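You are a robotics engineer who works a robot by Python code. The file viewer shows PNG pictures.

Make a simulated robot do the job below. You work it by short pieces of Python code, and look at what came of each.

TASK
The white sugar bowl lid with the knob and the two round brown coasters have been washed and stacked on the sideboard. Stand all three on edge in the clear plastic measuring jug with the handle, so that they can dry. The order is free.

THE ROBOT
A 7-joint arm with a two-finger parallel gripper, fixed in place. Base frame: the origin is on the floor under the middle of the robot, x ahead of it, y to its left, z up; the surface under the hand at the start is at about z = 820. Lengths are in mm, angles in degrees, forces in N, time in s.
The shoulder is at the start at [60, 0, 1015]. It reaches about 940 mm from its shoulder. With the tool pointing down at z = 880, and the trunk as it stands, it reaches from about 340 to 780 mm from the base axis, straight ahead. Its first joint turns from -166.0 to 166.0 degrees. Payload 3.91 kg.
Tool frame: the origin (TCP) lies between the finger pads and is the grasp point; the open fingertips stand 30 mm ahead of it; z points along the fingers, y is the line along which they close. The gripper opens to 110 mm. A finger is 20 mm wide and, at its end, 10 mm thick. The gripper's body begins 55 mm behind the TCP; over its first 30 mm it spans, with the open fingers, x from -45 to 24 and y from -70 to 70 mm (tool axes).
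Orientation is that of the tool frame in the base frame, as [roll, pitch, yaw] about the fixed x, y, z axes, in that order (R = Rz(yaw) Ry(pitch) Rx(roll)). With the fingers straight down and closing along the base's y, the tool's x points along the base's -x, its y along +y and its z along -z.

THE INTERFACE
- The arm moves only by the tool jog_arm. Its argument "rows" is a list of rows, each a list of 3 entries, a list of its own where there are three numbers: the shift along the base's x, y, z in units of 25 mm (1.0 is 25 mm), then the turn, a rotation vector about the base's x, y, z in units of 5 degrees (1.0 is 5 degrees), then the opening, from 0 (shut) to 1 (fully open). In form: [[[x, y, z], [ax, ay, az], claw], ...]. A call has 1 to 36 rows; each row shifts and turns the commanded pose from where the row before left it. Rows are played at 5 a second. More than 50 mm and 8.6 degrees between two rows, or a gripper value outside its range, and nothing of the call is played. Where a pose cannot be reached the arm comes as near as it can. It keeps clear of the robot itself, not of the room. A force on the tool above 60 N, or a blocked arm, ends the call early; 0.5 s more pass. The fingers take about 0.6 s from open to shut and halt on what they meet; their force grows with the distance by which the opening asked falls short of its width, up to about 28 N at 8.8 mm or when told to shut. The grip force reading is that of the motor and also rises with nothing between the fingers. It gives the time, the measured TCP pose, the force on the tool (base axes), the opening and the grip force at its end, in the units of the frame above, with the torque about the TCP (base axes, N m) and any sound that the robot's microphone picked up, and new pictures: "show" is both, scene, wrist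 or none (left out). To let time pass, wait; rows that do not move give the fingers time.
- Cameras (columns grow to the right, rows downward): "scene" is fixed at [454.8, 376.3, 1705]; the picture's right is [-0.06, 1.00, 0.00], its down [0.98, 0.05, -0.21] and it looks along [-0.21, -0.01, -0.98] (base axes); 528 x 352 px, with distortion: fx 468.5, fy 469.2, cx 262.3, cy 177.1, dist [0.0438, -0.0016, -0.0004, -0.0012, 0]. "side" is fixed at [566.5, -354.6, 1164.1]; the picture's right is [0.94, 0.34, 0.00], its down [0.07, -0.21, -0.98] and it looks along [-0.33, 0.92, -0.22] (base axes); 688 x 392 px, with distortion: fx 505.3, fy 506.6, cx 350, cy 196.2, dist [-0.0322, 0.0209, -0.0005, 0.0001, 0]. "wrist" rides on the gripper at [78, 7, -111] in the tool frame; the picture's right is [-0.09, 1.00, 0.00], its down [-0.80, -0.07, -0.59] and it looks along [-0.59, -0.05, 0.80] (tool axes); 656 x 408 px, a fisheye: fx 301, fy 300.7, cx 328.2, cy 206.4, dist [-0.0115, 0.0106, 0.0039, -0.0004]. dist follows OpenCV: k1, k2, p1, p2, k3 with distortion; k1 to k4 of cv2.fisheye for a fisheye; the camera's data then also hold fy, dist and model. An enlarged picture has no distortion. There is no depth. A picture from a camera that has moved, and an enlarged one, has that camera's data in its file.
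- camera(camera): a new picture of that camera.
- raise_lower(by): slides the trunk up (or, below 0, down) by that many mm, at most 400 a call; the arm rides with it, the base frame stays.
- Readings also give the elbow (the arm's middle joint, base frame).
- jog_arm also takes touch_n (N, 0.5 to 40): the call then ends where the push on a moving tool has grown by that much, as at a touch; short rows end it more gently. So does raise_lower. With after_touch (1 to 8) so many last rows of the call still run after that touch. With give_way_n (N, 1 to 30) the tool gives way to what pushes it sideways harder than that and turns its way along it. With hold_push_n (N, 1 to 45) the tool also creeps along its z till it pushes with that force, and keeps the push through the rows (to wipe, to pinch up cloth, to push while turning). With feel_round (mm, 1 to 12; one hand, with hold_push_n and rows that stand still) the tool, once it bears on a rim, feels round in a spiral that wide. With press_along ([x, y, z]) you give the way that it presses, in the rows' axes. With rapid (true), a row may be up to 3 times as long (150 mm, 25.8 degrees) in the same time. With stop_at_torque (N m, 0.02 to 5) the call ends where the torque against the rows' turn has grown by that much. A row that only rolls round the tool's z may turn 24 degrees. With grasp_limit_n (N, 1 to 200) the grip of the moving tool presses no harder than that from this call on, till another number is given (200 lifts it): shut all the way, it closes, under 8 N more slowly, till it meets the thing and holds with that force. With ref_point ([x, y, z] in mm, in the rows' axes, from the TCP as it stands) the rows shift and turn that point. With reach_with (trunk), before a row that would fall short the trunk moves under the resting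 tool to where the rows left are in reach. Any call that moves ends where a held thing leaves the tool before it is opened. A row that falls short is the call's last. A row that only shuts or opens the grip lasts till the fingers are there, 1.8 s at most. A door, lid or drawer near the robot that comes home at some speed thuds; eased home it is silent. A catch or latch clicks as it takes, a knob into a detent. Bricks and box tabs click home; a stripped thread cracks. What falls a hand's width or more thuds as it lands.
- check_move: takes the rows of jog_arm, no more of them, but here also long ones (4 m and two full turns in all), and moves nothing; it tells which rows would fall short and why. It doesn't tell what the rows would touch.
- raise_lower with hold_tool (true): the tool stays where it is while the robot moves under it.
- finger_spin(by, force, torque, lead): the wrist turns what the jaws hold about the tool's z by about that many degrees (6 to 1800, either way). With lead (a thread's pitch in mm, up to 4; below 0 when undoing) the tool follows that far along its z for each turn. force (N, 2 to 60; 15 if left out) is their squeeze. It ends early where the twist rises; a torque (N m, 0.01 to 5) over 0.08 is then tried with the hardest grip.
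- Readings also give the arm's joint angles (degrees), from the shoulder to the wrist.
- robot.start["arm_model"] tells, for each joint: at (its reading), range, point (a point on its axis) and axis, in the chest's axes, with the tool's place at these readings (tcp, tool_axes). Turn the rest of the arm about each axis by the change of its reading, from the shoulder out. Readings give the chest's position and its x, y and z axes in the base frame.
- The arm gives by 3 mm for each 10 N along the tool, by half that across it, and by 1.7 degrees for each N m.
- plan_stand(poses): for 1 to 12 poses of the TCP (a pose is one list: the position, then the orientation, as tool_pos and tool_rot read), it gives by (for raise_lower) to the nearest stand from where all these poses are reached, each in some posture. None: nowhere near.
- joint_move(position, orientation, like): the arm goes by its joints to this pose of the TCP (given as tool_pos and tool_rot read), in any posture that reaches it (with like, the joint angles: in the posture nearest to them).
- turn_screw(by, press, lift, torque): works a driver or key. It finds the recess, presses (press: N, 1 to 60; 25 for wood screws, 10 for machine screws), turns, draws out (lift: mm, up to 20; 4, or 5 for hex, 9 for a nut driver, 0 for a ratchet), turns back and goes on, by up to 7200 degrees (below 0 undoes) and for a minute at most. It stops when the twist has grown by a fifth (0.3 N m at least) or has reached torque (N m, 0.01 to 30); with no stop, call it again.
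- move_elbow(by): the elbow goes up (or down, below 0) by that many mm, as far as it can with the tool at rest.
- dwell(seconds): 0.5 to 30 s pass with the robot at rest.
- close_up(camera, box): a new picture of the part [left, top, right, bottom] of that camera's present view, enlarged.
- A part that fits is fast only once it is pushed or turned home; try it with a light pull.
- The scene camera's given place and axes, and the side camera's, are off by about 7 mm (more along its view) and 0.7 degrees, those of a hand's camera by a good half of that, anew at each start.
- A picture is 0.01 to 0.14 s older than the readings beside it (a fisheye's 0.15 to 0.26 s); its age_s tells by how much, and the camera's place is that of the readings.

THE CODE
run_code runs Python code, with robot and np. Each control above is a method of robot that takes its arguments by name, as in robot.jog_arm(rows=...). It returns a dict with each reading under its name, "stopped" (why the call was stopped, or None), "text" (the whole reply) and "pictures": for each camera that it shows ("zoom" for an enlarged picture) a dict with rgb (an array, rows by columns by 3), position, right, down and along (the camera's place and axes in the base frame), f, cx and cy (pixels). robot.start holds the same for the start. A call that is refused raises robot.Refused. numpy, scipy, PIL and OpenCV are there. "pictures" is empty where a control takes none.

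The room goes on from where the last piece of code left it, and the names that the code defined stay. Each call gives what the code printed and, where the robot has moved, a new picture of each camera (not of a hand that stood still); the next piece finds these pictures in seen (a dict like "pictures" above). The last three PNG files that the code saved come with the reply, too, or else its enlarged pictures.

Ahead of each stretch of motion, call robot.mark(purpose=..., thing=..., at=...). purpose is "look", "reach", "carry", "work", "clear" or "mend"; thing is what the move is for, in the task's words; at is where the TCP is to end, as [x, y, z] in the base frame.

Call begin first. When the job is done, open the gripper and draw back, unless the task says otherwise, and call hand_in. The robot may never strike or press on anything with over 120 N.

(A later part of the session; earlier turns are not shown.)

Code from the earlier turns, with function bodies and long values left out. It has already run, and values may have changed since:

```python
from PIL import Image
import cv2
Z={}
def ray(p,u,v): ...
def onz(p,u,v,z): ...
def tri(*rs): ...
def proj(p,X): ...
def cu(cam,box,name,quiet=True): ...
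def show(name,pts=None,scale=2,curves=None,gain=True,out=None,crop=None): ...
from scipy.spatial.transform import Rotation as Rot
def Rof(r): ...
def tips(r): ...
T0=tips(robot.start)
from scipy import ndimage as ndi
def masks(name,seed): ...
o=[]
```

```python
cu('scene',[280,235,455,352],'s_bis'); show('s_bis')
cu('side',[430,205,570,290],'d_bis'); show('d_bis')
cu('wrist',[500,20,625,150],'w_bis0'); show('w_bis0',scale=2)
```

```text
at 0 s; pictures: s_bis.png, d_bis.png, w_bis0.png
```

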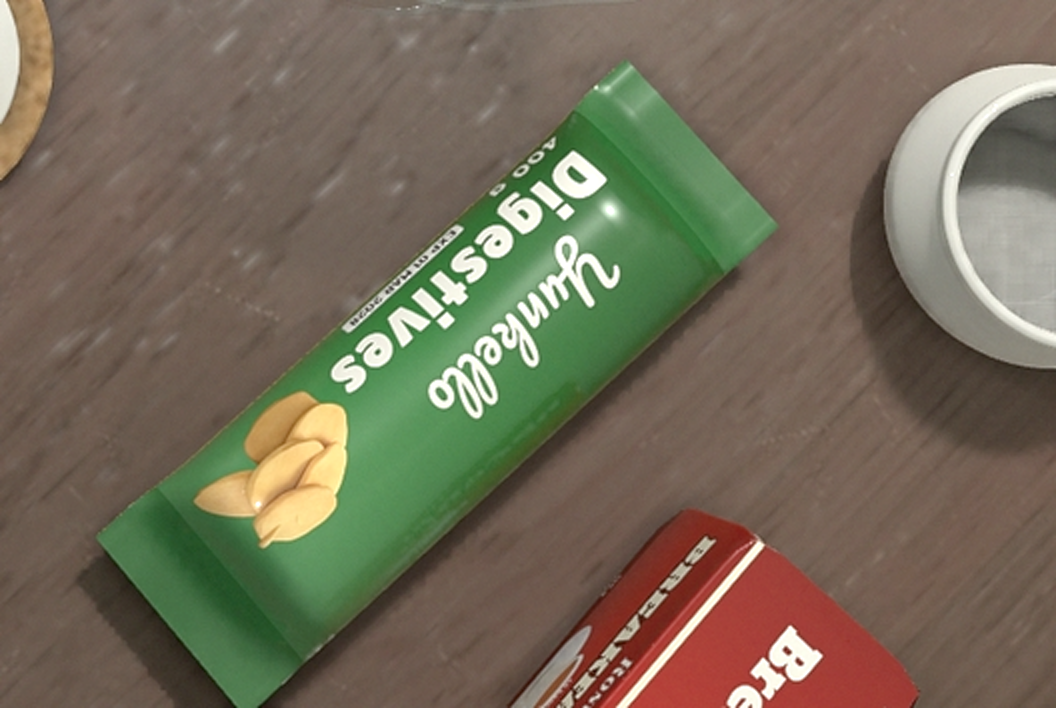

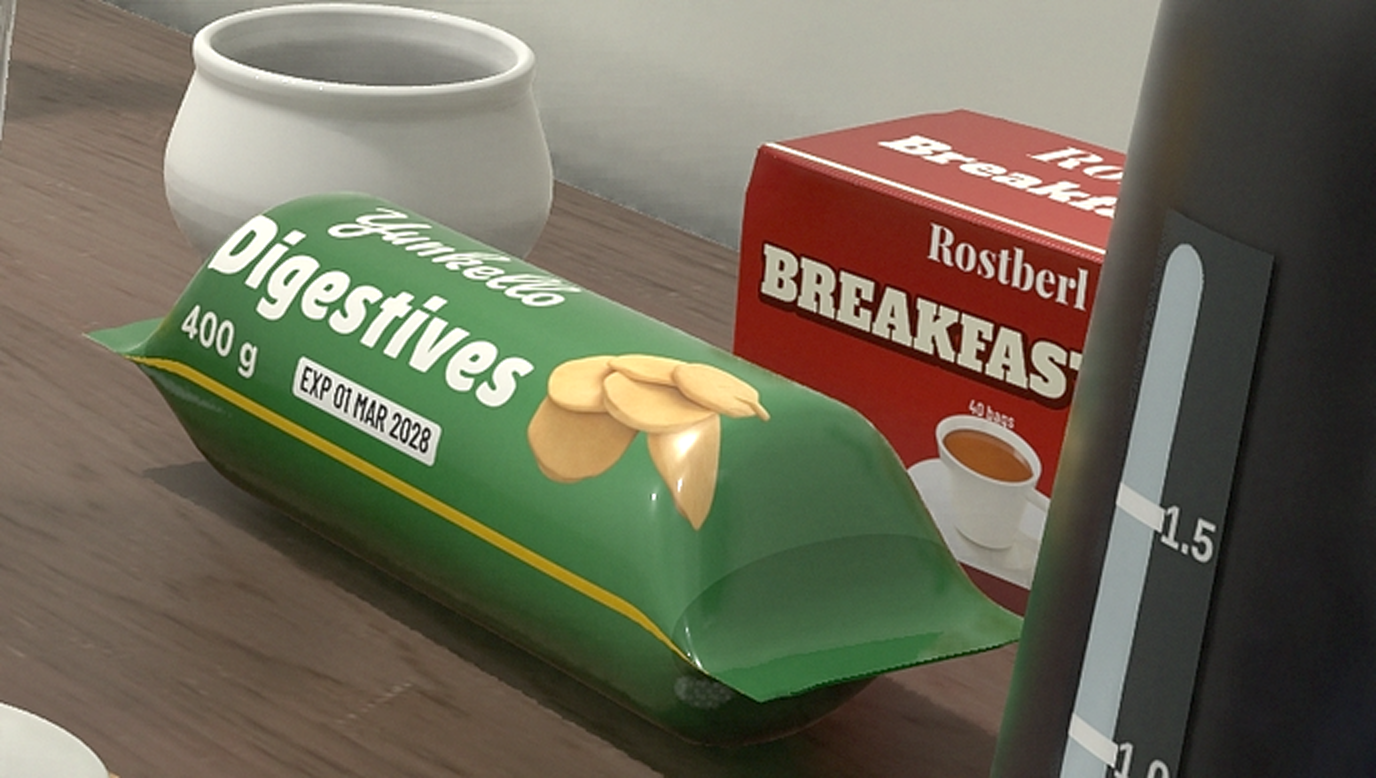

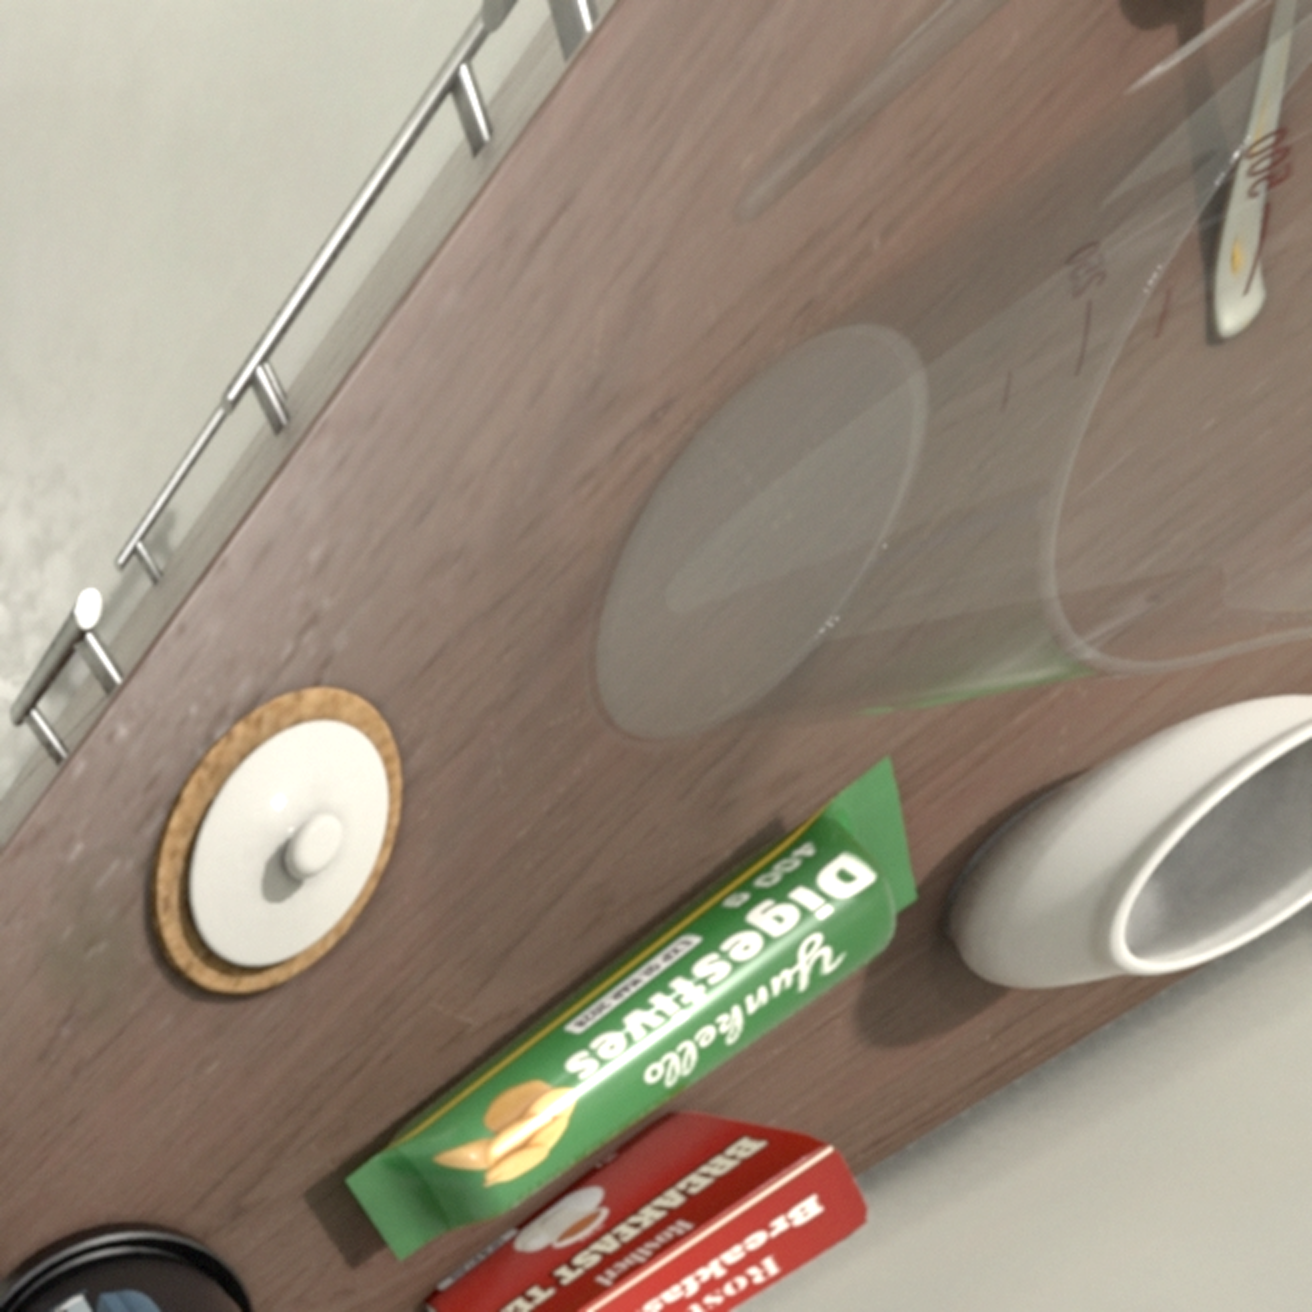

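```python
from scipy.optimize import least_squares
def h(*a): return [((u+.5)/2-.5,(v+.5)/2-.5) for u,v in a]   # from 2x display
def hull(name,kind,seed):
    s,b=masks(name,None)
    if kind=='c':
        m=(s>{'scene':0.088,'side':0.105,'wrist':0.105}[Z[name]['cam']])
    else:
        m=b>0.62*b[int(seed[1]),int(seed[0])]
    m=ndi.binary_opening(m,iterations=2)
    l,n=ndi.label(m); m=l==l[int(seed[1]),int(seed[0])]
    v,u=np.nonzero(m)
    return cv2.convexHull(np.stack([u,v],1).astype(np.int32))[:,0,:].astype(float)
def dirs(a0=0,a1=360,n=24):
    a=np.radians(np.linspace(a0,a1,n,endpoint=(a1-a0<360))); return np.stack([np.cos(a),np.sin(a)],1)
SIL=[]
def addsil(name,obj,kind,seed,D):
    H=hull(name,kind,seed); SIL.append((name,obj,D,(H@D.T).max(0)+0.4))
addsil('s_stack','co','c',(265,66),dirs()); addsil('s_stack','lid','l',(265,110),dirs())
addsil('d_stack','co','c',(326,283),dirs(-30,210,16)); addsil('d_stack','lid','l',(326,210),dirs(-60,240,16))
addsil('w_stack0','co','c',(340,25),dirs()); addsil('w_stack0','lid','l',(340,90),dirs())
PTS={ # name: [(view,(u,v))]
'bisA':[('s_bis',h((628,60))[0]),('d_bis',h((83,333))[0]),('w_bis0',h((889,757))[0])],
'bisB':[('s_bis',h((96,538))[0]),('d_bis',h((757,702))[0]),('w_bis0',h((346,1183))[0])],
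'nut':[('s_bis',h((193,501))[0]),('d_bis',h((697,529))[0]),('w_bis0',h((434,1159))[0])],
'stem':[('s_bis',h((262,546))[0]),('d_bis',h((768,418))[0]),('w_bis0',h((486,1185))[0])],
'idot':[('s_bis',h((565,212))[0]),('d_bis',h((277,252))[0]),('w_bis0',h((822,909))[0])],
'tea':[('s_bis',h((761,543))[0]),('d_bis',h((768,144))[0]),('w_bis0',h((832,1149))[0])],
'handle':[('s_edge',h((414,342))[0]),('d_edge',h((393,477))[0]),('w_bis0',h((89,608))[0])],
'knob':[('s_stack',(264.5,168.5)),('d_stack',(328,114)),('w_stack0',(339,194))],
'm250':[('s_jug',h((609,336))[0]),('d_jbot',h((611,60))[0]),('w_bis0',h((1079,376))[0])],
'm500':[('s_jug',h((639,321))[0]),('d_jug',h((689,361))[0]),('w_bis0',h((1246,296))[0])],
'm1000':[('s_jug',h((695,290))[0]),('d_jtop',h((617,398))[0])],
}
KNOWN=[('w_fl',T0[0],(543,285),3),('w_fl',T0[1],(499,151),3),('w_fr',T0[4],(79,305),3),('w_fr',T0[5],(98,170),3),
('d_f',T0[2],(341,344),3),('d_f',T0[3],(212,337),3),('d_f',T0[4],(430,245),3),('s_fing0',T0[7],(348,123),3)]
ONC=[('s_jug','jrim',h((307,340),(316,280),(350,217),(400,174),(450,151),(520,141),(600,157),(660,192),(710,250),(735,320),(316,410),(350,480),(400,530),(450,556))),
('d_jtop','jrim',h((186,315),(230,271),(300,247),(372,232),(500,218),(620,214),(700,215),(300,385),(400,411),(560,428),(700,430),(860,419))),
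('w_bis0','jrim',h((1042,560),(1060,470),(1095,370),(1150,270),(1050,625),(1090,665),(1150,673))),
('s_jug','jfl',h((586,420),(575,365),(540,313),(490,283),(435,273),(380,283),(335,309),(575,480),(540,532),(291,420))),
('d_jbot','jfl',h((277,445),(1057,465),(660,317),(680,592),(400,355),(500,329),(850,335),(980,385),(400,547),(520,579),(850,580),(980,542))),
('w_bis0','jfl',h((596,665),(650,740),(862,323),(929,400),(700,432),(780,356),(620,560),(760,692),(830,625),(895,530))),
]
EDGE=[('s_edge',h((102,707),(230,590),(460,385),(886,0))),('w_edge0',[(495,0),(80,572)]),('w_bis0',h((0,855),(122,685),(288,458),(615,0))),('d_edge',h((1098,778),(640,345),(280,0)))]
G0=dict(zt=822,cx=400,cy=370,rc=49,tc=11,lx=400,ly=370,rl=38.5,hl=9,jx=328,jy=525,jr1=58,jh=145,jr0=47,jf=3,ea=45,ed=460)
CAMS=['scene','side','wrist']
def corr(p,c):
    B=np.array([p['right'],p['down'],p['along']]).T
    q=dict(p); q['position']=np.array(p['position'])+B@c[:3]
    B2=B@Rot.from_rotvec(np.radians(c[3:6])).as_matrix()
    q['right'],q['down'],q['along']=B2.T
    return q
TH=np.linspace(0,2*np.pi,240,endpoint=False)
def circ(x,y,z,r): return np.stack([x+r*np.cos(TH),y+r*np.sin(TH),z+0*TH],1)
def shape(g,obj):
    if obj=='co': return np.vstack([circ(g['cx'],g['cy'],g['zt']+.4,g['rc']),circ(g['cx'],g['cy'],g['zt']+g['tc']-.4,g['rc'])])
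    if obj=='lid': return np.vstack([circ(g['lx'],g['ly'],g['zt']+g['tc']+g['hl']+1.7*np.sin(a),g['rl']-1.7+1.7*np.cos(a)) for a in np.radians([-60,-30,0,30,60])])
    if obj=='co2': return shape(dict(g,cx=g['cx2'],cy=g['cy2']),'co')
    if obj=='lid2': return shape(dict(g,lx=g['lx2'],ly=g['ly2']),'lid')
def cpar(g,obj):
    if obj=='jrim': return g['jx'],g['jy'],g['zt']+g['jh'],g['jr1']
    if obj=='jfl': return g['jx'],g['jy'],g['zt']+g['jf'],g['jr0']
EXTRA=[]
def fit(G0,verbose=True):
    gk=list(G0); pk=list(PTS)
    x0=np.r_[np.zeros(18),[G0[k] for k in gk],np.concatenate([tri(*[ray(Z[v],*uv) for v,uv in PTS[k]])[0] for k in pk])]
    def un(x):
        return {c:x[6*i:6*i+6] for i,c in enumerate(CAMS)},dict(zip(gk,x[18:18+len(gk)])),dict(zip(pk,x[18+len(gk):].reshape(-1,3)))
    def res(x,parts=False):
        C,g,P=un(x); V={}
        def view(n):
            if n not in V: V[n]=corr(Z[n],C[Z[n]['cam']])
            return V[n]
        r=[]
        for c in CAMS:
            k=0.6 if c=='wrist' else 1
            r.append(('prior '+c,C[c]/(k*np.array([4,4,7,.45,.45,.45]))))
        for n,obj,D,s in SIL: r.append((n+obj,((proj(view(n),shape(g,obj))@D.T).max(0)-s)/1.5))
        for k in pk: r.append((k,np.concatenate([(proj(view(v),P[k])[0]-uv)/0.9 for v,uv in PTS[k]])))
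        for v,X,uv,s in KNOWN: r.append(('kn'+v,(proj(view(v),X)[0]-uv)/s))
        for v,obj,pts in ONC:
            x_,y_,z_,r_=cpar(g,obj); c=proj(view(v),circ(x_,y_,z_,r_)); o=[]
            for uv in pts:
                i=np.argmin(((c-uv)**2).sum(1)); t=c[(i+1)%len(c)]-c[i-1]; t/=np.linalg.norm(t); d=np.array(uv)-c[i]
                o.append(t[0]*d[1]-t[1]*d[0])
            r.append((v+obj,np.array(o)/2))
        n_=np.array([np.cos(np.radians(g['ea'])),np.sin(np.radians(g['ea'])),0])
        for v,pts in EDGE: r.append(('edge'+v,np.array([onz(view(v),*uv,g['zt']-1)@n_-g['ed'] for uv in pts])/1.0))
        r.append(('misc',np.array([(g['zt']-820)/8,(g['jf']-3)/1.5,(g['lx']-g['cx'])/1.5,(g['ly']-g['cy'])/1.5,(P['knob'][0]-g['lx'])/.3,(P['knob'][1]-g['ly'])/.3]+[f(g,P) for f in EXTRA])))
        return r if parts else np.concatenate([a for _,a in r])
    s=least_squares(res,x0,loss='soft_l1',f_scale=1.5,x_scale='jac')
    C,g,P=un(s.x); sd=np.sqrt(np.diag(np.linalg.inv(s.jac.T@s.jac))); _,gs,_=un(sd)
    if verbose:
        print({n:round(float(np.sqrt((a**2).mean())),2) for n,a in res(s.x,True)})
        print(C); print({k:(round(float(g[k]),1),round(float(gs[k]),1)) for k in g}); print(P)
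    return C,g,P
C,g,P=fit(G0)
def V(n): return corr(Z[n],C[Z[n]['cam']])
```

```text
{'prior scene': 1.2, 'prior side': 1.23, 'prior wrist': 1.08, 's_stackco': 1.44, 's_stacklid': 0.22, 'd_stackco': 1.82, 'd_stacklid': 0.86, 'w_stack0co': 0.6, 'w_stack0lid': 0.32, 'bisA': 0.34, 'bisB': 0.61, 'nut': 0.66, 'stem': 0.67, 'idot': 2.3, 'tea': 0.52, 'handle': 0.18, 'knob': 0.31, 'm250': 1.51, 'm500': 0.84, 'm1000': 0.18, 'knw_fl': 0.62, 'knw_fr': 0.58, 'knd_f': 0.36, 'kns_fing0': 0.51, 's_jugjrim': 0.44, 'd_jtopjrim': 0.89, 'w_bis0jrim': 0.8, 's_jugjfl': 0.53, 'd_jbotjfl': 0.82, 'w_bis0jfl': 0.47, 'edges_edge': 0.38, 'edgew_edge0': 0.25, 'edgew_bis0': 0.43, 'edged_edge': 0.31, 'misc': 0.56}
{'scene': array([ -0.944,   2.315, -11.08 ,  -0.666,  -0.016,   0.85 ]), 'side': array([ 4.166, -0.912, 16.439, -0.583, -0.374, -0.135]), 'wrist': array([ 0.242,  3.485,  0.791, -0.392, -0.396, -0.213])}
{'zt': (821.7, 2.0), 'cx': (408.7, 0.9), 'cy': (370.2, 1.3), 'rc': (49.9, 0.3), 'tc': (11.1, 0.7), 'lx': (408.0, 0.9), 'ly': (370.3, 1.3), 'rl': (38.6, 0.2), 'hl': (10.5, 0.6), 'jx': (338.3, 1.5), 'jy': (524.2, 2.2), 'jr1': (59.6, 0.5), 'jh': (144.8, 1.0), 'jr0': (47.4, 0.4), 'jf': (4.7, 0.6), 'ea': (45.0, 0.2), 'ed': (459.1, 0.9)}
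{'bisA': array([400.603, 591.584, 850.877]), 'bisB': array([545.809, 435.515, 850.415]), 'nut': array([532.675, 461.659, 870.687]), 'stem': array([542.574, 479.497, 886.547]), 'idot': array([444.989, 565.651, 881.566]), 'tea': array([534.837, 614.594, 899.821]), 'handle': array([313.833, 297.959, 763.998]), 'knob': array([408.083, 370.394, 864.706]), 'm250': array([317.08 , 572.663, 859.116]), 'm500': array([316.317, 574.443, 889.11 ]), 'm1000': array([315.032, 577.178, 943.308])}
at 0 s; pictures: none, as the robot has not moved
```

```python
np.set_printoptions(precision=1,suppress=True)
N=np.array([1,1,0])/2**.5; T=np.array([-1,1,0])/2**.5; UP=np.array([0,0,1.])
def ntz(n,t,z): return N*n+T*t+UP*z
def tontz(p): return np.array([np.dot(p,N),np.dot(p,T),p[2]])
Rdown=np.array([T,N,-UP]).T
Rhor=np.array([T,UP,N]).T
print(np.linalg.det(Rdown),np.linalg.det(Rhor))
def eul(R): return [float(a) for a in Rot.from_matrix(R).as_euler('xyz',degrees=True)]
def pose(p,R): return [float(a) for a in p]+eul(R)
pA=pose([408,370,852],Rdown); pB=pose(ntz(475,-27,852),Rdown); pC=pose(ntz(426,-27,835),Rhor); pC0=pose(ntz(380,-27,835),Rhor)
pD=pose([345,531,1080],Rdown); pE=pose([345,531,925],Rdown)
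for nm,ps in [('A',[pA,pB]),('C',[pC,pC0]),('ABC',[pA,pB,pC,pC0]),('all',[pA,pB,pC,pC0,pD,pE]),('DE',[pD,pE])]:
    print(nm,robot.plan_stand(poses=ps)['text'])
cu('scene',[0,0,260,174],'s_rob'); show('s_rob')
cu('side',[0,100,300,392],'d_rob'); show('d_rob')
cu('scene',[0,190,180,352],'s_hand'); show('s_hand')
```

```text
0.9999999999999999 0.9999999999999999
A by: 0.0
C by: None
ABC by: None
all by: None
DE by: 100.0
at 0 s; pictures: scene, wrist, side, s_rob.png, d_rob.png, s_hand.png
```

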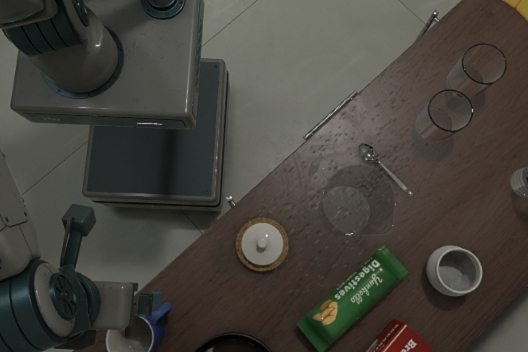

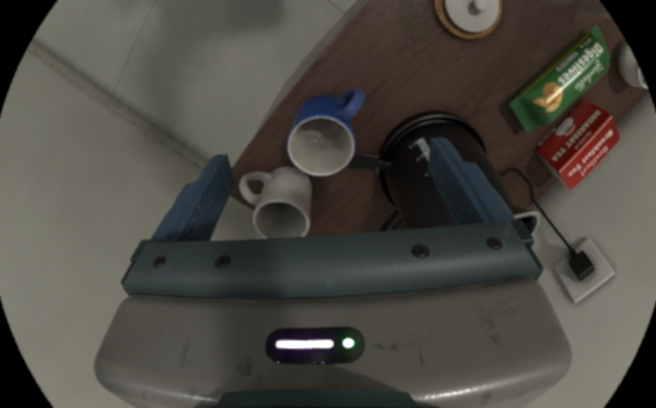

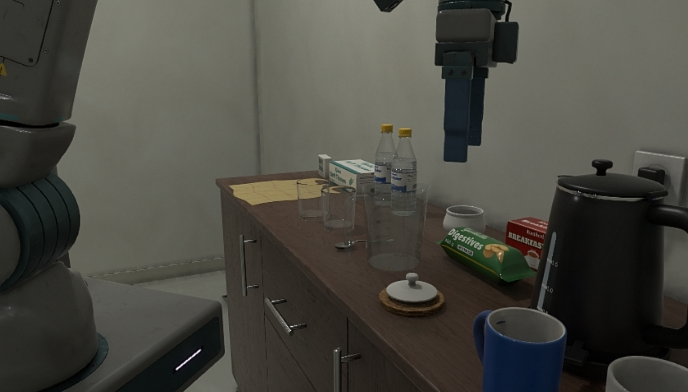

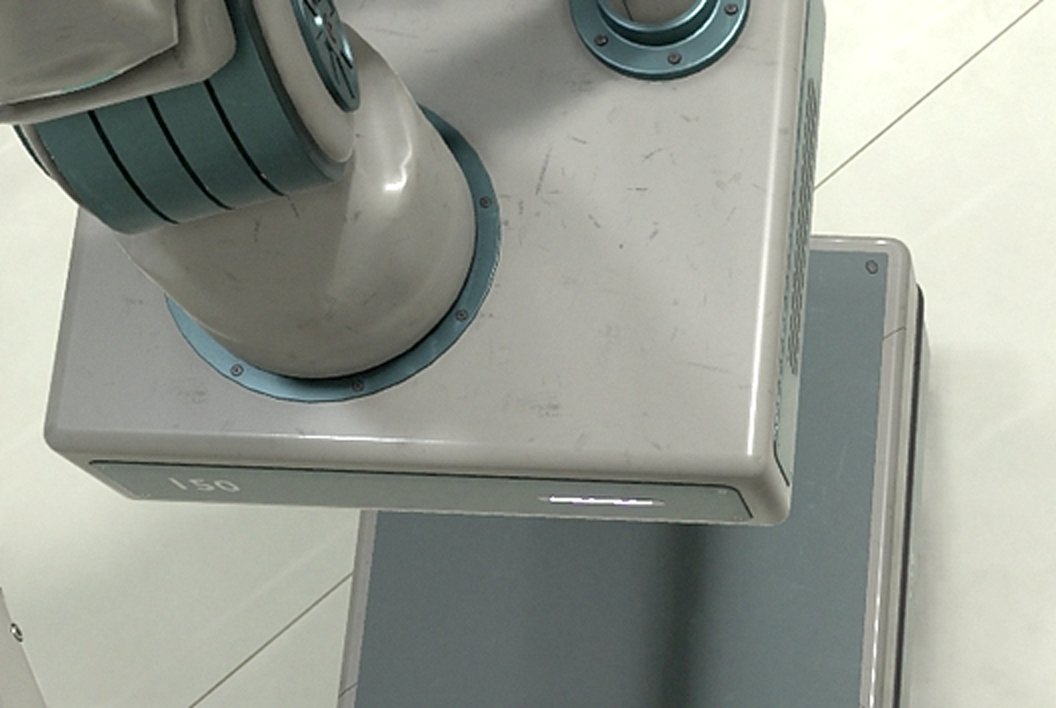

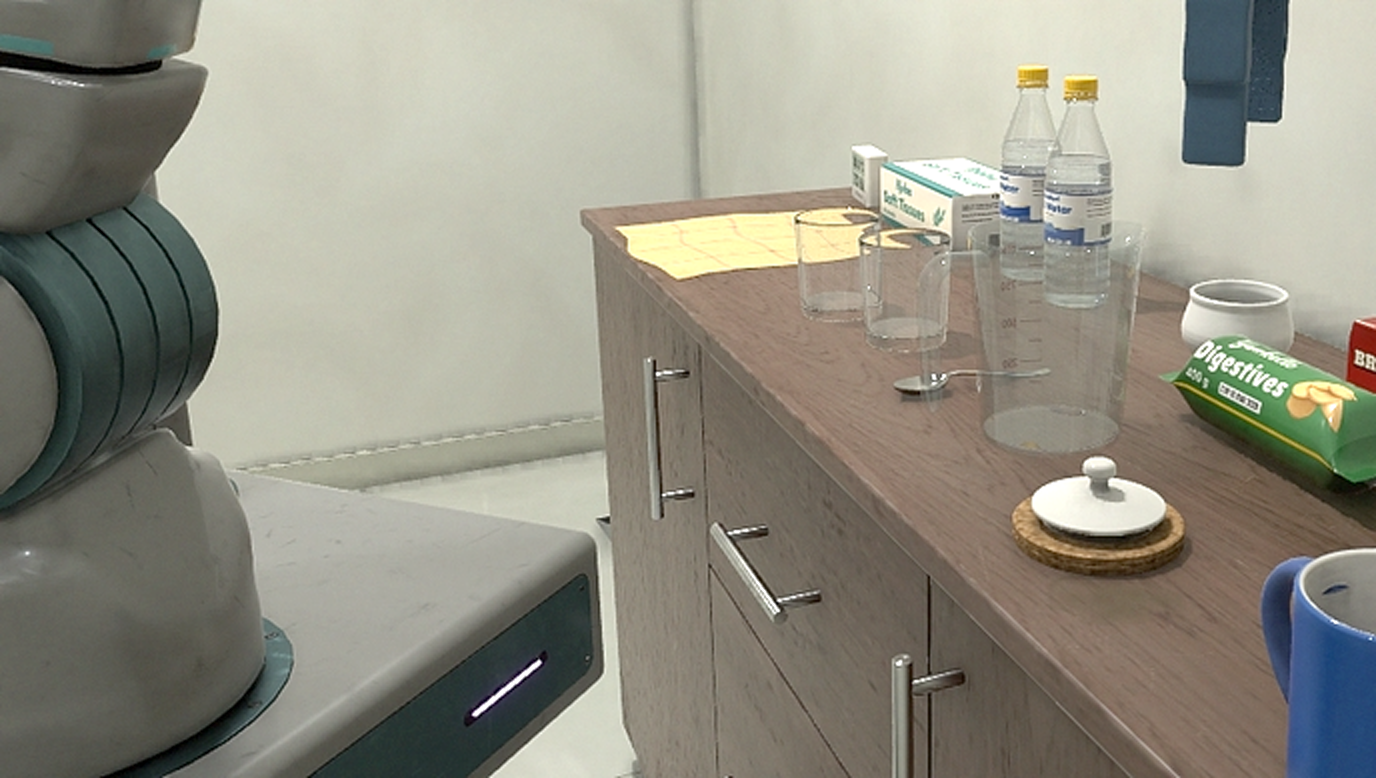

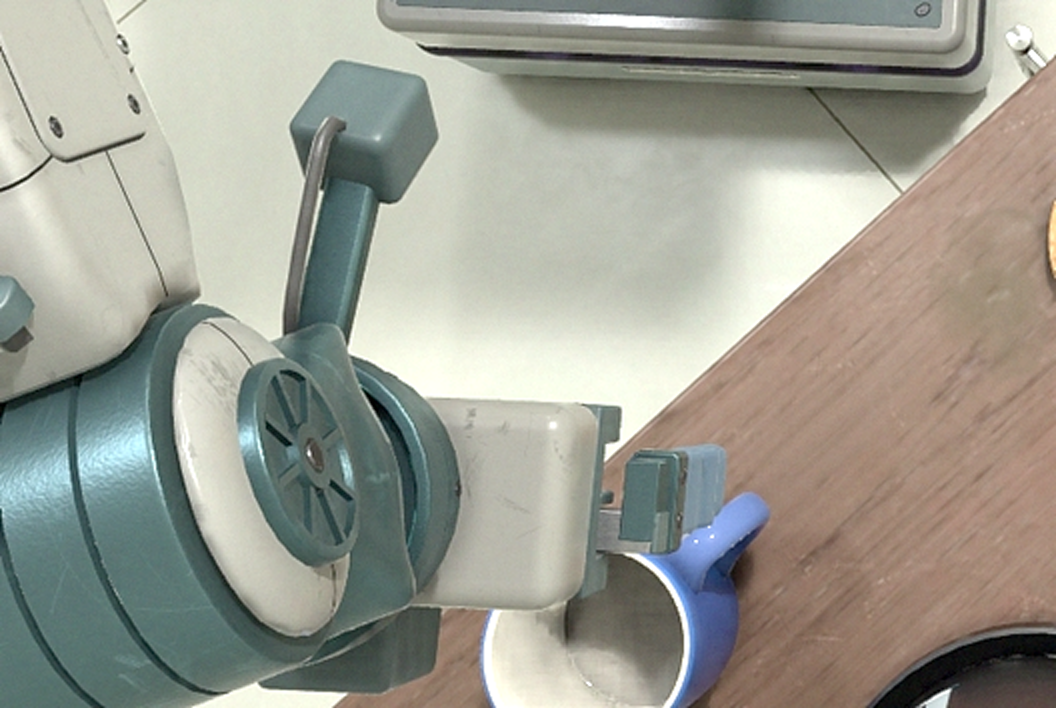

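```python
import time
AM=robot.start['arm_model']; Q0=np.array(AM['at']); RNG=np.array(AM['range']); AP=np.array(AM['point']); AA=np.array(AM['axis']); AA/=np.linalg.norm(AA,axis=1)[:,None]
def rodr(a,t):
    K=np.array([[0,-a[2],a[1]],[a[2],0,-a[0]],[-a[1],a[0],0]]); return np.eye(3)+np.sin(t)*K+(1-np.cos(t))*K@K
def fk(q,cz):
    R=np.eye(3);p=np.array([0,0,cz*1.]);pts=[];ax=[]
    for i in range(7):
        pts.append(R@AP[i]+p);ax.append(R@AA[i])
        Ri=rodr(AA[i],np.radians(q[i]-Q0[i])); p=p+R@(AP[i]-Ri@AP[i]); R=R@Ri
    return R@np.array(AM['tcp'])+p,R@np.array(AM['tool_axes']).T,np.array(pts),np.array(ax)
def ik(p,R,q,cz,it=60):
    q=np.array(q,float)
    for _ in range(it):
        P_,R_,pts,ax=fk(q,cz)
        e=np.r_[(p-P_)/300,Rot.from_matrix(R@R_.T).as_rotvec()]
        if np.linalg.norm(e)<1e-4: break
        J=np.vstack([np.cross(ax,P_-pts).T/300,ax.T])
        free=np.ones(7)
        for k in range(2):
            Jf=J*free; dq=np.degrees(Jf.T@np.linalg.solve(Jf@Jf.T+1e-4*np.eye(6),e))
            free*=~(((q<=RNG[:,0])&(dq<0))|((q>=RNG[:,1])&(dq>0)))
        dq*=min(1,20/(np.abs(dq).max()+1e-9)); q=np.clip(q+dq,RNG[:,0],RNG[:,1])
    return q,np.linalg.norm(e)
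for cz in [555,600,650,700,750,800]:
    for n in (426,385):
        q,e=ik(ntz(n,-27,835),Rhor,[-50,-10,0,130,0,-30,0],cz); print(cz,n,q,round(e,3),fk(q,cz)[2][3])
def Rz(a): return Rot.from_euler('z',a,degrees=True).as_matrix()
t0=time.time()
for t in [-150,-90,-27,40,100]:
    print(t,[robot.plan_stand(poses=[pose(ntz(426,t,835),R)])['text'] for R in (Rhor,Rhor@Rz(180))],round(time.time()-t0))
```

```text
555 426 [-59.5 -31.9  -5.7 138.2  30.2 -19.4  58.2] 0.0 [ -22.5 -147.2  897.6]
555 385 [-55.1 -39.3  -1.8 141.7  35.3 -15.2  54.5] 0.0 [ -60.2 -174.4  872.8]
600 426 [-64.3 -30.   -9.4 144.6  24.2 -28.   63.5] 0.0 [  -2.7 -144.9  947.8]
600 385 [-35.9 -38.1   8.4 147.   -7.6 -18.9 102.4] 0.025 [-109.3 -115.8  922.1]
650 426 [ -9.5 -29.4  28.8 147.  -18.7 -32.6 119.5] 0.07 [-98.8  -8.2 997.2]
650 385 [ -8.5 -38.7  25.1 147.  -39.5 -26.6 141.2] 0.145 [-151.2  -15.5  967.8]
700 426 [  6.7 -27.1  44.2 147.  -18.4 -37.5 122.8] 0.173 [ -84.9   43.3 1050.6]
700 385 [  0.8 -35.9  34.8 147.  -36.6 -29.5 141.1] 0.259 [-137.2   24.1 1026.1]
750 426 [-34.9  -8.   15.1 147.    8.1 -43.8  86.7] 0.261 [  40.6   -1.7 1131.4]
750 385 [ 23.6 -40.3  54.1 147.  -36.9 -39.1 150.5] 0.362 [-137.4  119.6 1054.2]
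800 426 [-50.8   7.1   1.2 147.   10.1 -60.3  85.4] 0.323 [ 112.5   65.5 1172.5]
800 385 [-49.1  -2.5   7.5 147.   21.1 -47.3  77.8] 0.444 [  70.    19.  1181.3]
-150 ['by: 100.0', 'by: 100.0'] 0
-90 ['by: 100.0', 'by: 100.0'] 0
-27 ['by: -400.0', 'by: -400.0'] 0
40 ['by: -400.0', 'by: -400.0'] 1
100 ['by: -400.0', 'by: -400.0'] 1
at 0 s; pictures: scene, wrist, side
```

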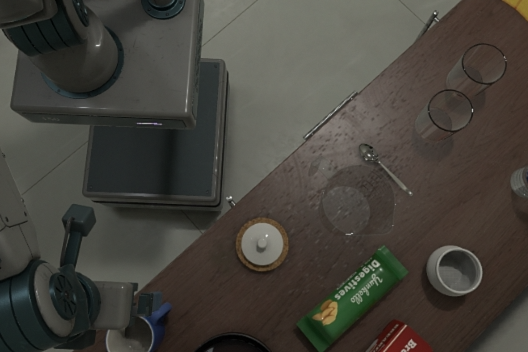

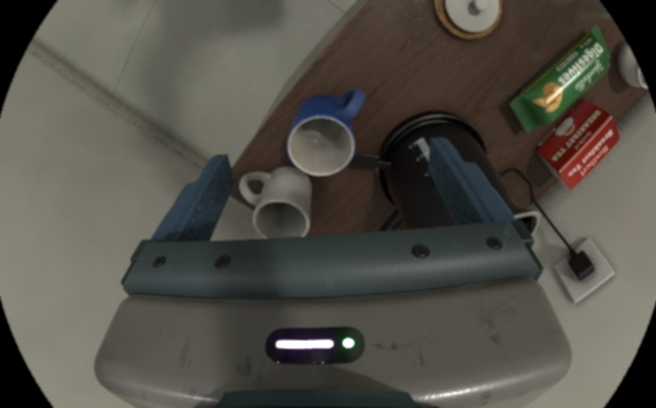

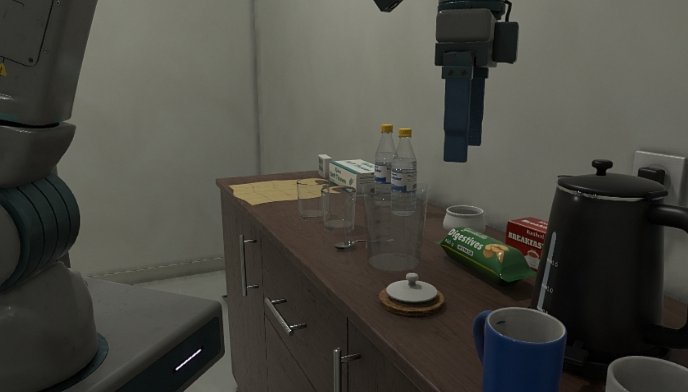

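```python
print('chest corner top',tri(ray(V('s_rob'),*h((768,470))[0]),ray(V('d_rob'),*h((592,538))[0])))
print('chest corner bot',tri(ray(V('s_rob'),*h((783,520))[0]),ray(V('d_rob'),*h((602,675))[0])))
for nm,a,b in [('mug rim',('w_edge0',(321,513)),('d_area',(476,251))),('mug handle',('w_edge0',(425,365)),('d_area',(378,238)))]:
    x,e=tri(ray(V(a[0]),*a[1]),ray(V(b[0]),*b[1])); print(nm,x,tontz(x),e)
print('kettle base',[tontz(onz(V('s_area'),u,v,835)) for u,v in [(205,324),(265,345),(148,350)]])
for uv in [(340,60),(425,78),(438,135),(290,125)]:
    print('cam',Rof(robot.start).T@(onz(V('s_hand'),*h(uv)[0],1245)-np.array(robot.start['tool_pos'])))
for t in [-60,-85,-110]:
  for psi in [0,10,20,30]:
    R=Rz(psi)@Rhor; c=ntz(474,t,835); ps=[c-R[:,2]*d for d in (50,95)]
    out=robot.plan_stand(poses=[pose(p,R) for p in ps])['text']
    print(t,psi,out)
    for cz in (1115,1160):
        q,e=ik(ps[1],R,[-10,95,0,120,120,90,0],cz); print('    ',cz,q,round(e,3),fk(q,cz)[2][3],fk(q,cz)[2][5])
```

```text
chest corner top (array([167.1, 220.7, 848.3]), [np.float64(1.5043631642908837), np.float64(1.5043631642908548)])
chest corner bot (array([168.7, 217.1, 769.5]), [np.float64(0.09452740741540468), np.float64(0.09452740741550097)])
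mug rim [572.6 164.  915.3] [ 520.8 -288.9  915.3] [np.float64(1.4386937757095624), np.float64(1.4386937757093468)]
mug handle [520.6 212.7 890.3] [ 518.5 -217.7  890.3] [np.float64(1.167510317877569), np.float64(1.167510317877809)]
kettle base [array([ 631.1, -171.3,  835. ]), array([ 693. , -137.1,  835. ]), array([ 608.6, -236.4,  835. ])]
cam [ 100.7    1.9 -128.2]
cam [  97.3   21.9 -128.2]
cam [  84.4   26.3 -128.2]
cam [  85.3   -7.8 -128.2]
-60 0 by: None
     1115 [   3.3   95.5   17.9  142.1  126.4  114.8 -146.1] 0.0 [ 434.8  -10.2 1042.9] [165.5  80.6 835. ]
     1160 [   1.7  100.4   15.6  134.9  125.9  114.9 -143.1] 0.0 [ 427.3   -1.  1055.8] [165.5  80.6 835. ]
-60 10 by: 100.0
     1115 [  -4.8   87.     6.9  140.5  123.6  114.4 -132.5] 0.0 [ 439.7   36.3 1097.7] [205.5  47.  835. ]
     1160 [  -5.6   93.1    5.9  133.4  123.4  114.5 -131.2] 0.0 [ 435.1   40.5 1101.8] [205.5  47.  835. ]
-60 20 by: 100.0
     1115 [ -12.7   82.1   -4.   136.9  118.6  115.  -121.1] 0.0 [ 432.8   81.  1130.4] [250.8  20.8 835. ]
     1160 [ -12.6   88.7   -3.7  130.1  119.2  115.  -121. ] 0.0 [ 432.    80.8 1130.9] [250.8  20.8 835. ]
-60 30 by: 0.0
     1115 [ -17.6   79.6  -12.4  131.7  111.9  114.7 -112.9] 0.0 [ 424.9  107.4 1147.1] [300.   3. 835.]
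     1160 [ -17.3   86.4  -11.4  125.2  113.3  114.7 -113.1] 0.0 [ 426.4  106.5 1146.9] [300.   3. 835.]
-85 0 by: None
     1115 [   3.5   92.    14.3  141.7  126.4  114.7 -140.9] 0.0 [ 438.3  -13.8 1065.2] [183.1  62.9 835. ]
     1160 [   3.3   97.7   12.9  134.5  125.1  113.9 -139.4] 0.0 [ 431.4  -13.3 1072.7] [183.1  62.9 835. ]
-85 10 by: 100.0
     1115 [  -4.7   84.8    3.1  139.4  122.6  114.7 -127.9] 0.0 [ 440.3   33.4 1112.2] [223.2  29.3 835. ]
     1160 [  -5.2   91.2    2.6  132.4  122.7  114.8 -127.2] 0.0 [ 437.3   35.9 1114.4] [223.2  29.3 835. ]
-85 20 by: 100.0
     1115 [ -10.7   80.8   -6.6  135.2  116.4  114.2 -118.2] 0.0 [ 435.2   66.7 1138.6] [268.5   3.2 835. ]
     1160 [ -10.7   87.6   -6.1  128.5  117.3  114.3 -118.2] 0.0 [ 435.3   66.6 1138.5] [268.5   3.2 835. ]
-85 30 by: 0.0
     1115 [ -16.    79.2  -14.9  129.5  110.   114.8 -110.2] 0.0 [ 427.9   95.5 1150.7] [317.6 -14.7 835. ]
     1160 [ -15.6   85.9  -13.7  123.1  111.6  114.8 -110.5] 0.0 [ 429.8   94.2 1150.5] [317.6 -14.7 835. ]
-110 0 by: 100.0
     1115 [   4.7   89.1   11.4  140.9  125.5  113.6 -136.5] 0.0 [ 439.8  -24.1 1084.1] [200.8  45.2 835. ]
     1160 [   3.5   94.9    9.8  133.8  125.1  113.9 -134.7] 0.0 [ 435.1  -16.5 1090.5] [200.8  45.2 835. ]
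-110 10 by: 100.0
     1115 [  -4.6   82.9   -0.5  138.   121.7  114.9 -123.5] 0.0 [ 440.5   30.  1124.5] [240.9  11.6 835. ]
     1160 [  -4.7   89.5   -0.6  131.1  122.   114.9 -123.1] 0.0 [ 439.    31.  1125.5] [240.9  11.6 835. ]
-110 20 by: 0.0
     1115 [  -9.9   79.9   -9.6  133.2  115.   114.4 -114.7] 0.0 [ 435.9   59.5 1145. ] [286.2 -14.5 835. ]
     1160 [  -9.7   86.7   -8.8  126.6  116.1  114.5 -114.8] 0.0 [ 437.    58.6 1144.7] [286.2 -14.5 835. ]
-110 30 by: 0.0
     1115 [ -14.4   78.8  -17.   127.1  108.3  114.9 -107.4] 0.0 [ 430.6   83.4 1153.6] [335.3 -32.4 835. ]
     1160 [ -13.9   85.5  -15.8  120.8  110.   114.9 -107.8] 0.0 [ 432.8   81.8 1153.4] [335.3 -32.4 835. ]
at 0 s; pictures: scene, wrist, side
```

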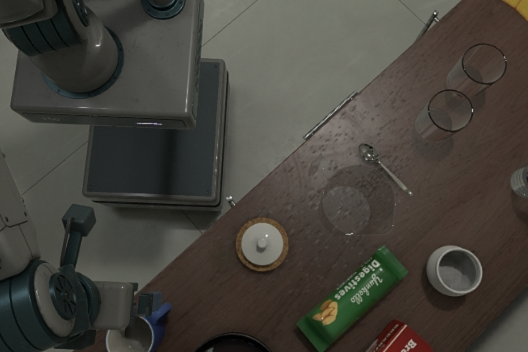

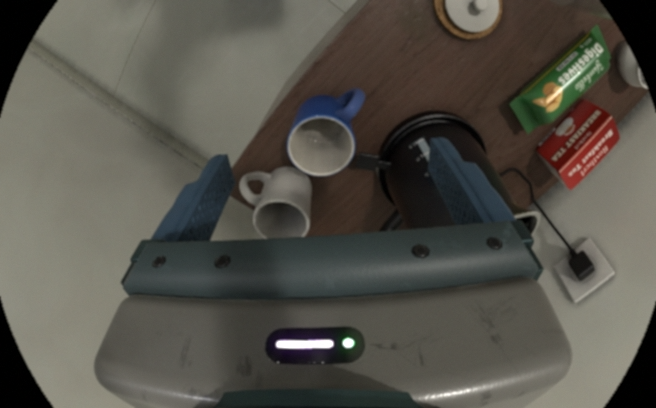

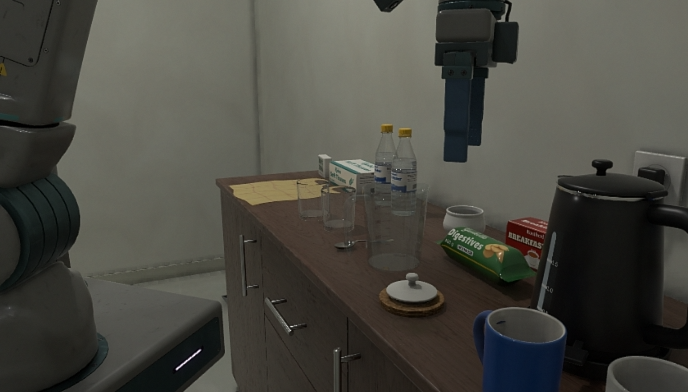

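```python
from scipy.spatial.transform import Slerp
from scipy.interpolate import PchipInterpolator, CubicSpline
def rows_of(p0,R0,seq):
    rows=[];p=np.array(p0,float);R=R0
    for p1,R1,w in seq:
        rows.append([[float(a) for a in (np.array(p1)-p)/25],[float(a) for a in np.degrees(Rot.from_matrix(R1@R.T).as_rotvec())/5],float(np.clip(w/110,0,1))]); p=np.array(p1,float);R=R1
    return rows
def sl(Ra,Rb,s): return Rot.from_rotvec(Rot.from_matrix(Rb@Ra.T).as_rotvec()*s).as_matrix()@Ra
def ease(s): s=np.clip(s,0,1); return s*s*(3-2*s)
def bez(Pp,s):
    Pp=[np.array(a,float) for a in Pp]
    while len(Pp)>1: Pp=[a*(1-s)+b*s for a,b in zip(Pp[:-1],Pp[1:])]
    return Pp[0]
S=robot.start; p0=np.array(S['tool_pos']); R0=Rof(S)
for t,psi in [(-110,20),(-120,15),(-120,20),(-110,25)]:
    Rd=Rz(psi)@Rdown; Rh=Rz(psi)@Rhor; a=Rh[:,2]; c=ntz(474,t,0)
    seq=[([408,370,930],R0,110),([408,370,853],R0,110),(c+UP*853,Rd,110)]
    for s in np.linspace(0,1,13)[1:]:
        seq.append((bez([c+UP*853,c+UP*930,c-a*110+UP*900,c-a*90+UP*836],s),sl(Rd,Rh,s),60))
    seq.append((c-a*50+UP*836,Rh,60))
    J=np.array([345,531,0.])
    for s in np.linspace(0,1,13)[1:]:
        seq.append((bez([c-a*50+UP*836,c-a*50+UP*950,c+UP*1080,J+UP*1080],s),sl(Rh,Rdown,s),60))
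    seq.append((J+UP*925,Rdown,60))
    print(t,psi,robot.check_move(rows=rows_of(p0,R0,seq))['text'])
```

```text
-110 20 would fall short: row 10, 11, 12, 13, 14, 15, 16, 17, 18, 19, 20 (row 10: joint 4 at its end (1 is at the shoulder); short by 14.0 mm and 8.0 degrees; another posture of the arm reaches the last pose; with reach_with the robot looks for a place from which the rows are in reach)
-120 15 would fall short: row 9, 10, 11, 12, 13, 14, 15, 16, 17, 18, 19, 20 (row 9: joint 4 at its end (1 is at the shoulder); short by 5.0 mm and 2.0 degrees; another posture of the arm reaches the last pose; with reach_with the robot looks for a place from which the rows are in reach)
-120 20 would fall short: row 10, 11, 12, 13, 14, 15, 16, 17, 18, 19, 20 (row 10: joint 4 at its end (1 is at the shoulder); short by 11.0 mm and 6.0 degrees; another posture of the arm reaches the last pose; with reach_with the robot looks for a place from which the rows are in reach)
-110 25 would fall short: row 10, 11, 12, 13, 14, 15, 18, 19, 20, 21, 22, 23, 24, 25, 26, 27 (row 10: joint 4 at its end (1 is at the shoulder); short by 3.0 mm and 1.0 degrees; another posture of the arm reaches the last pose; with reach_with the robot looks for a place from which the rows are in reach)
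at 0 s; pictures: scene, wrist, side
```

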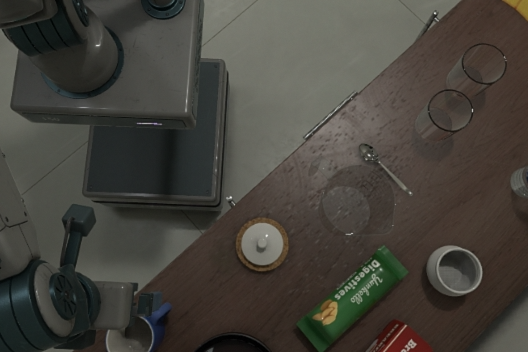

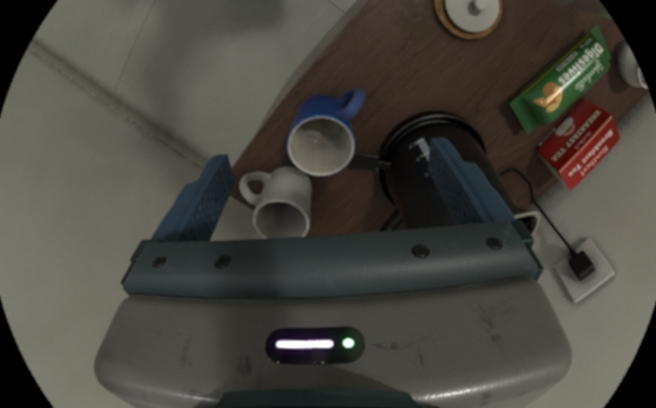

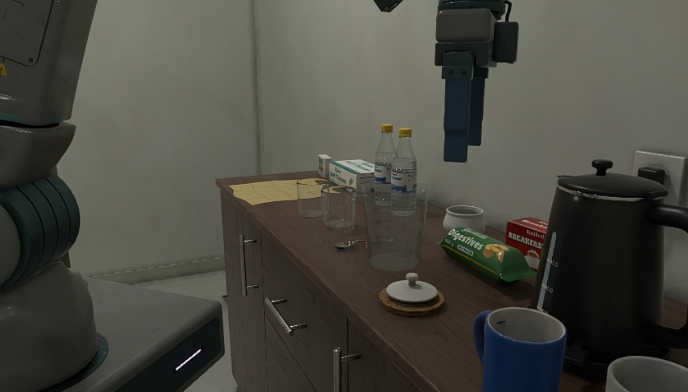

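```python
def full(t,psi,back=90):
    Rd=Rz(psi)@Rdown; Rh=Rz(psi)@Rhor; a=Rh[:,2]; c=ntz(474,t,0)
    seq=[([408,370,930],R0,110),([408,370,853],R0,110),(c+UP*853,Rd,110)]
    for s in np.linspace(0,1,15)[1:]:
        seq.append((bez([c+UP*853,c+UP*920,c-a*(back+10)+UP*880,c-a*back+UP*836],s),sl(Rd,Rh,s),60))
    seq.append((c-a*50+UP*836,Rh,60))
    J=np.array([345,531,0.])
    for s in np.linspace(0,1,15)[1:]:
        seq.append((bez([c-a*50+UP*836,c-a*50+UP*920,c+a*150+UP*1080,J+UP*1080],s),sl(Rh,Rdown,min(1,s*1.3)),60))
    seq.append((J+UP*925,Rdown,60))
    return seq
for dz in (110,145):
  for t,psi in [(-80,20),(-110,10),(-110,15),(-110,20),(-125,15),(-110,25)]:
    seq=[(np.array(p)-UP*dz,R,w) for p,R,w in [(p0,R0,110)]+full(t,psi)]
    print(dz,t,psi,robot.check_move(rows=rows_of(p0,R0,seq))['text'][:190])
```

```text
110 -80 20 would fall short: row 12, 13, 14, 15 (row 12: joint 4 at its end (1 is at the shoulder); short by 6.0 mm and 3.0 degrees; another posture of the arm reaches the last pose; with reach_with th
110 -110 10 would fall short: row 11, 12, 13, 14, 15, 16, 17, 18, 22, 23, 24 (row 11: joint 4 at its end (1 is at the shoulder); short by 4.0 mm and 2.0 degrees; another posture of the arm reaches the l
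110 -110 15 would fall short: row 12, 13, 14, 15 (row 12: joint 4 at its end (1 is at the shoulder); short by 6.0 mm and 3.0 degrees; another posture of the arm reaches the last pose; with reach_with th
110 -110 20 every row is in reach
110 -125 15 every row is in reach
110 -110 25 every row is in reach
145 -80 20 every row is in reach
145 -110 10 every row is in reach
145 -110 15 every row is in reach
145 -110 20 every row is in reach
145 -125 15 every row is in reach
145 -110 25 every row is in reach
at 0 s; pictures: scene, wrist, side
```

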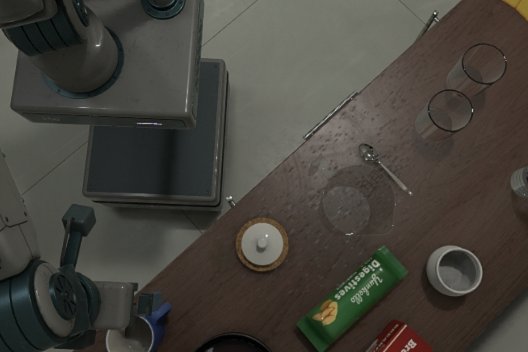

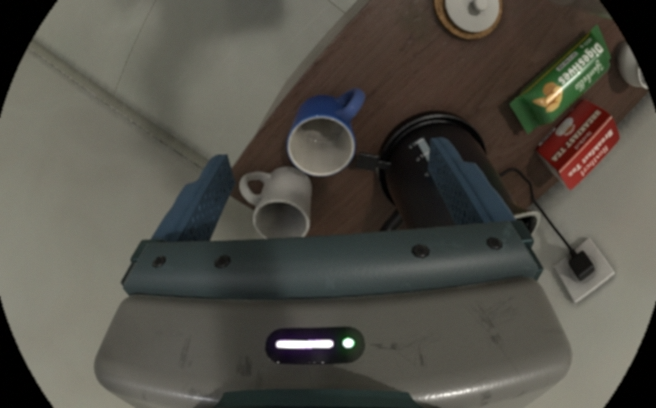

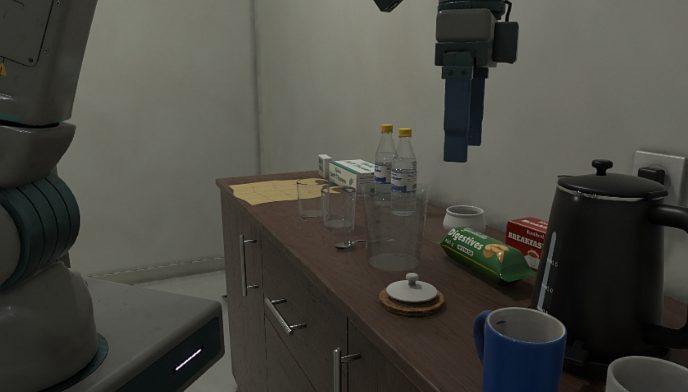

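```python
def brief(r):
    print('t',r['time_s'],'pos',r['tool_pos'],'ntz',tontz(np.array(r['tool_pos'])),'rot',r['tool_rot'],'F',r['wrist_force'],'M',r['moment'],'w',r['grip_width'],r['finger_force'],'stop',r['stopped'])
    print('   q',r['joint angles'],'elbow',r['elbow'],'trunk',r['trunk travel left (down, up)'],{k:v for k,v in r.items() if k not in S})
CMD=[p0.copy(),R0.copy()]
def play(seq,**kw):
    global last
    rows=rows_of(CMD[0],CMD[1],seq)
    last=robot.jog_arm(rows=rows,**kw); brief(last)
    if last['stopped']: CMD[:]=[np.array(last['tool_pos']),Rof(last)]; print(last['text'])
    else: CMD[:]=[np.array(seq[-1][0],float),seq[-1][1]]
    return last
def curve(Pp,n):
    ss=np.linspace(0,1,200); X=np.array([bez(Pp,s) for s in ss]); L=np.r_[0,np.cumsum(np.linalg.norm(np.diff(X,axis=0),axis=1))]
    us=[ease(i/n) for i in range(1,n+1)]
    return [(bez(Pp,np.interp(u*L[-1],L,ss)),u) for u in us]
Rg=Rz(-10)@R0
pre=np.array([408.4,370.2,900])
robot.mark(purpose='reach',thing='stack of lid and two coasters',at=[408.4,370.2,853])
r=robot.raise_lower(by=145,hold_tool=True); brief(r)
CMD=[np.array(r['tool_pos']),Rof(r)]
seq=[(p,sl(CMD[1],Rg,u),110) for p,u in curve([CMD[0],pre+UP*110,pre],11)]
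print(robot.check_move(rows=rows_of(*CMD,seq))['text'])
play(seq)
```

```text
t 2.7 pos [499.7, 179.4, 1115.7] ntz [ 480.2 -226.5 1115.7] rot [-180.0, 0.0, -180.0] F [0.4, 0.3, -0.5] M [-0.02, -0.03, -0.03] w 109.9 0.1 stop None
   q [-18.7, 21.2, 4.3, 105.9, -2.0, 53.1, 23.9] elbow [219.8, 58.2, 1498.9] trunk [-605.0, 5.0] {}
every row is in reach
t 5.4 pos [409.2, 370.9, 900.2] ntz [551.6 -27.1 900.2] rot [-179.7, -0.1, 170.2] F [0.1, -0.3, 0.4] M [0.01, -0.01, 0.01] w 109.9 0.0 stop None
   q [-45.1, 47.1, 2.2, 103.4, -3.5, 29.8, 59.4] elbow [275.4, 218.4, 1391.7] trunk [-605.0, 5.0] {"joints allow a turn about the tool's z of": [160.0, -280.0]}
at 5 s; pictures: scene, wrist, side
```

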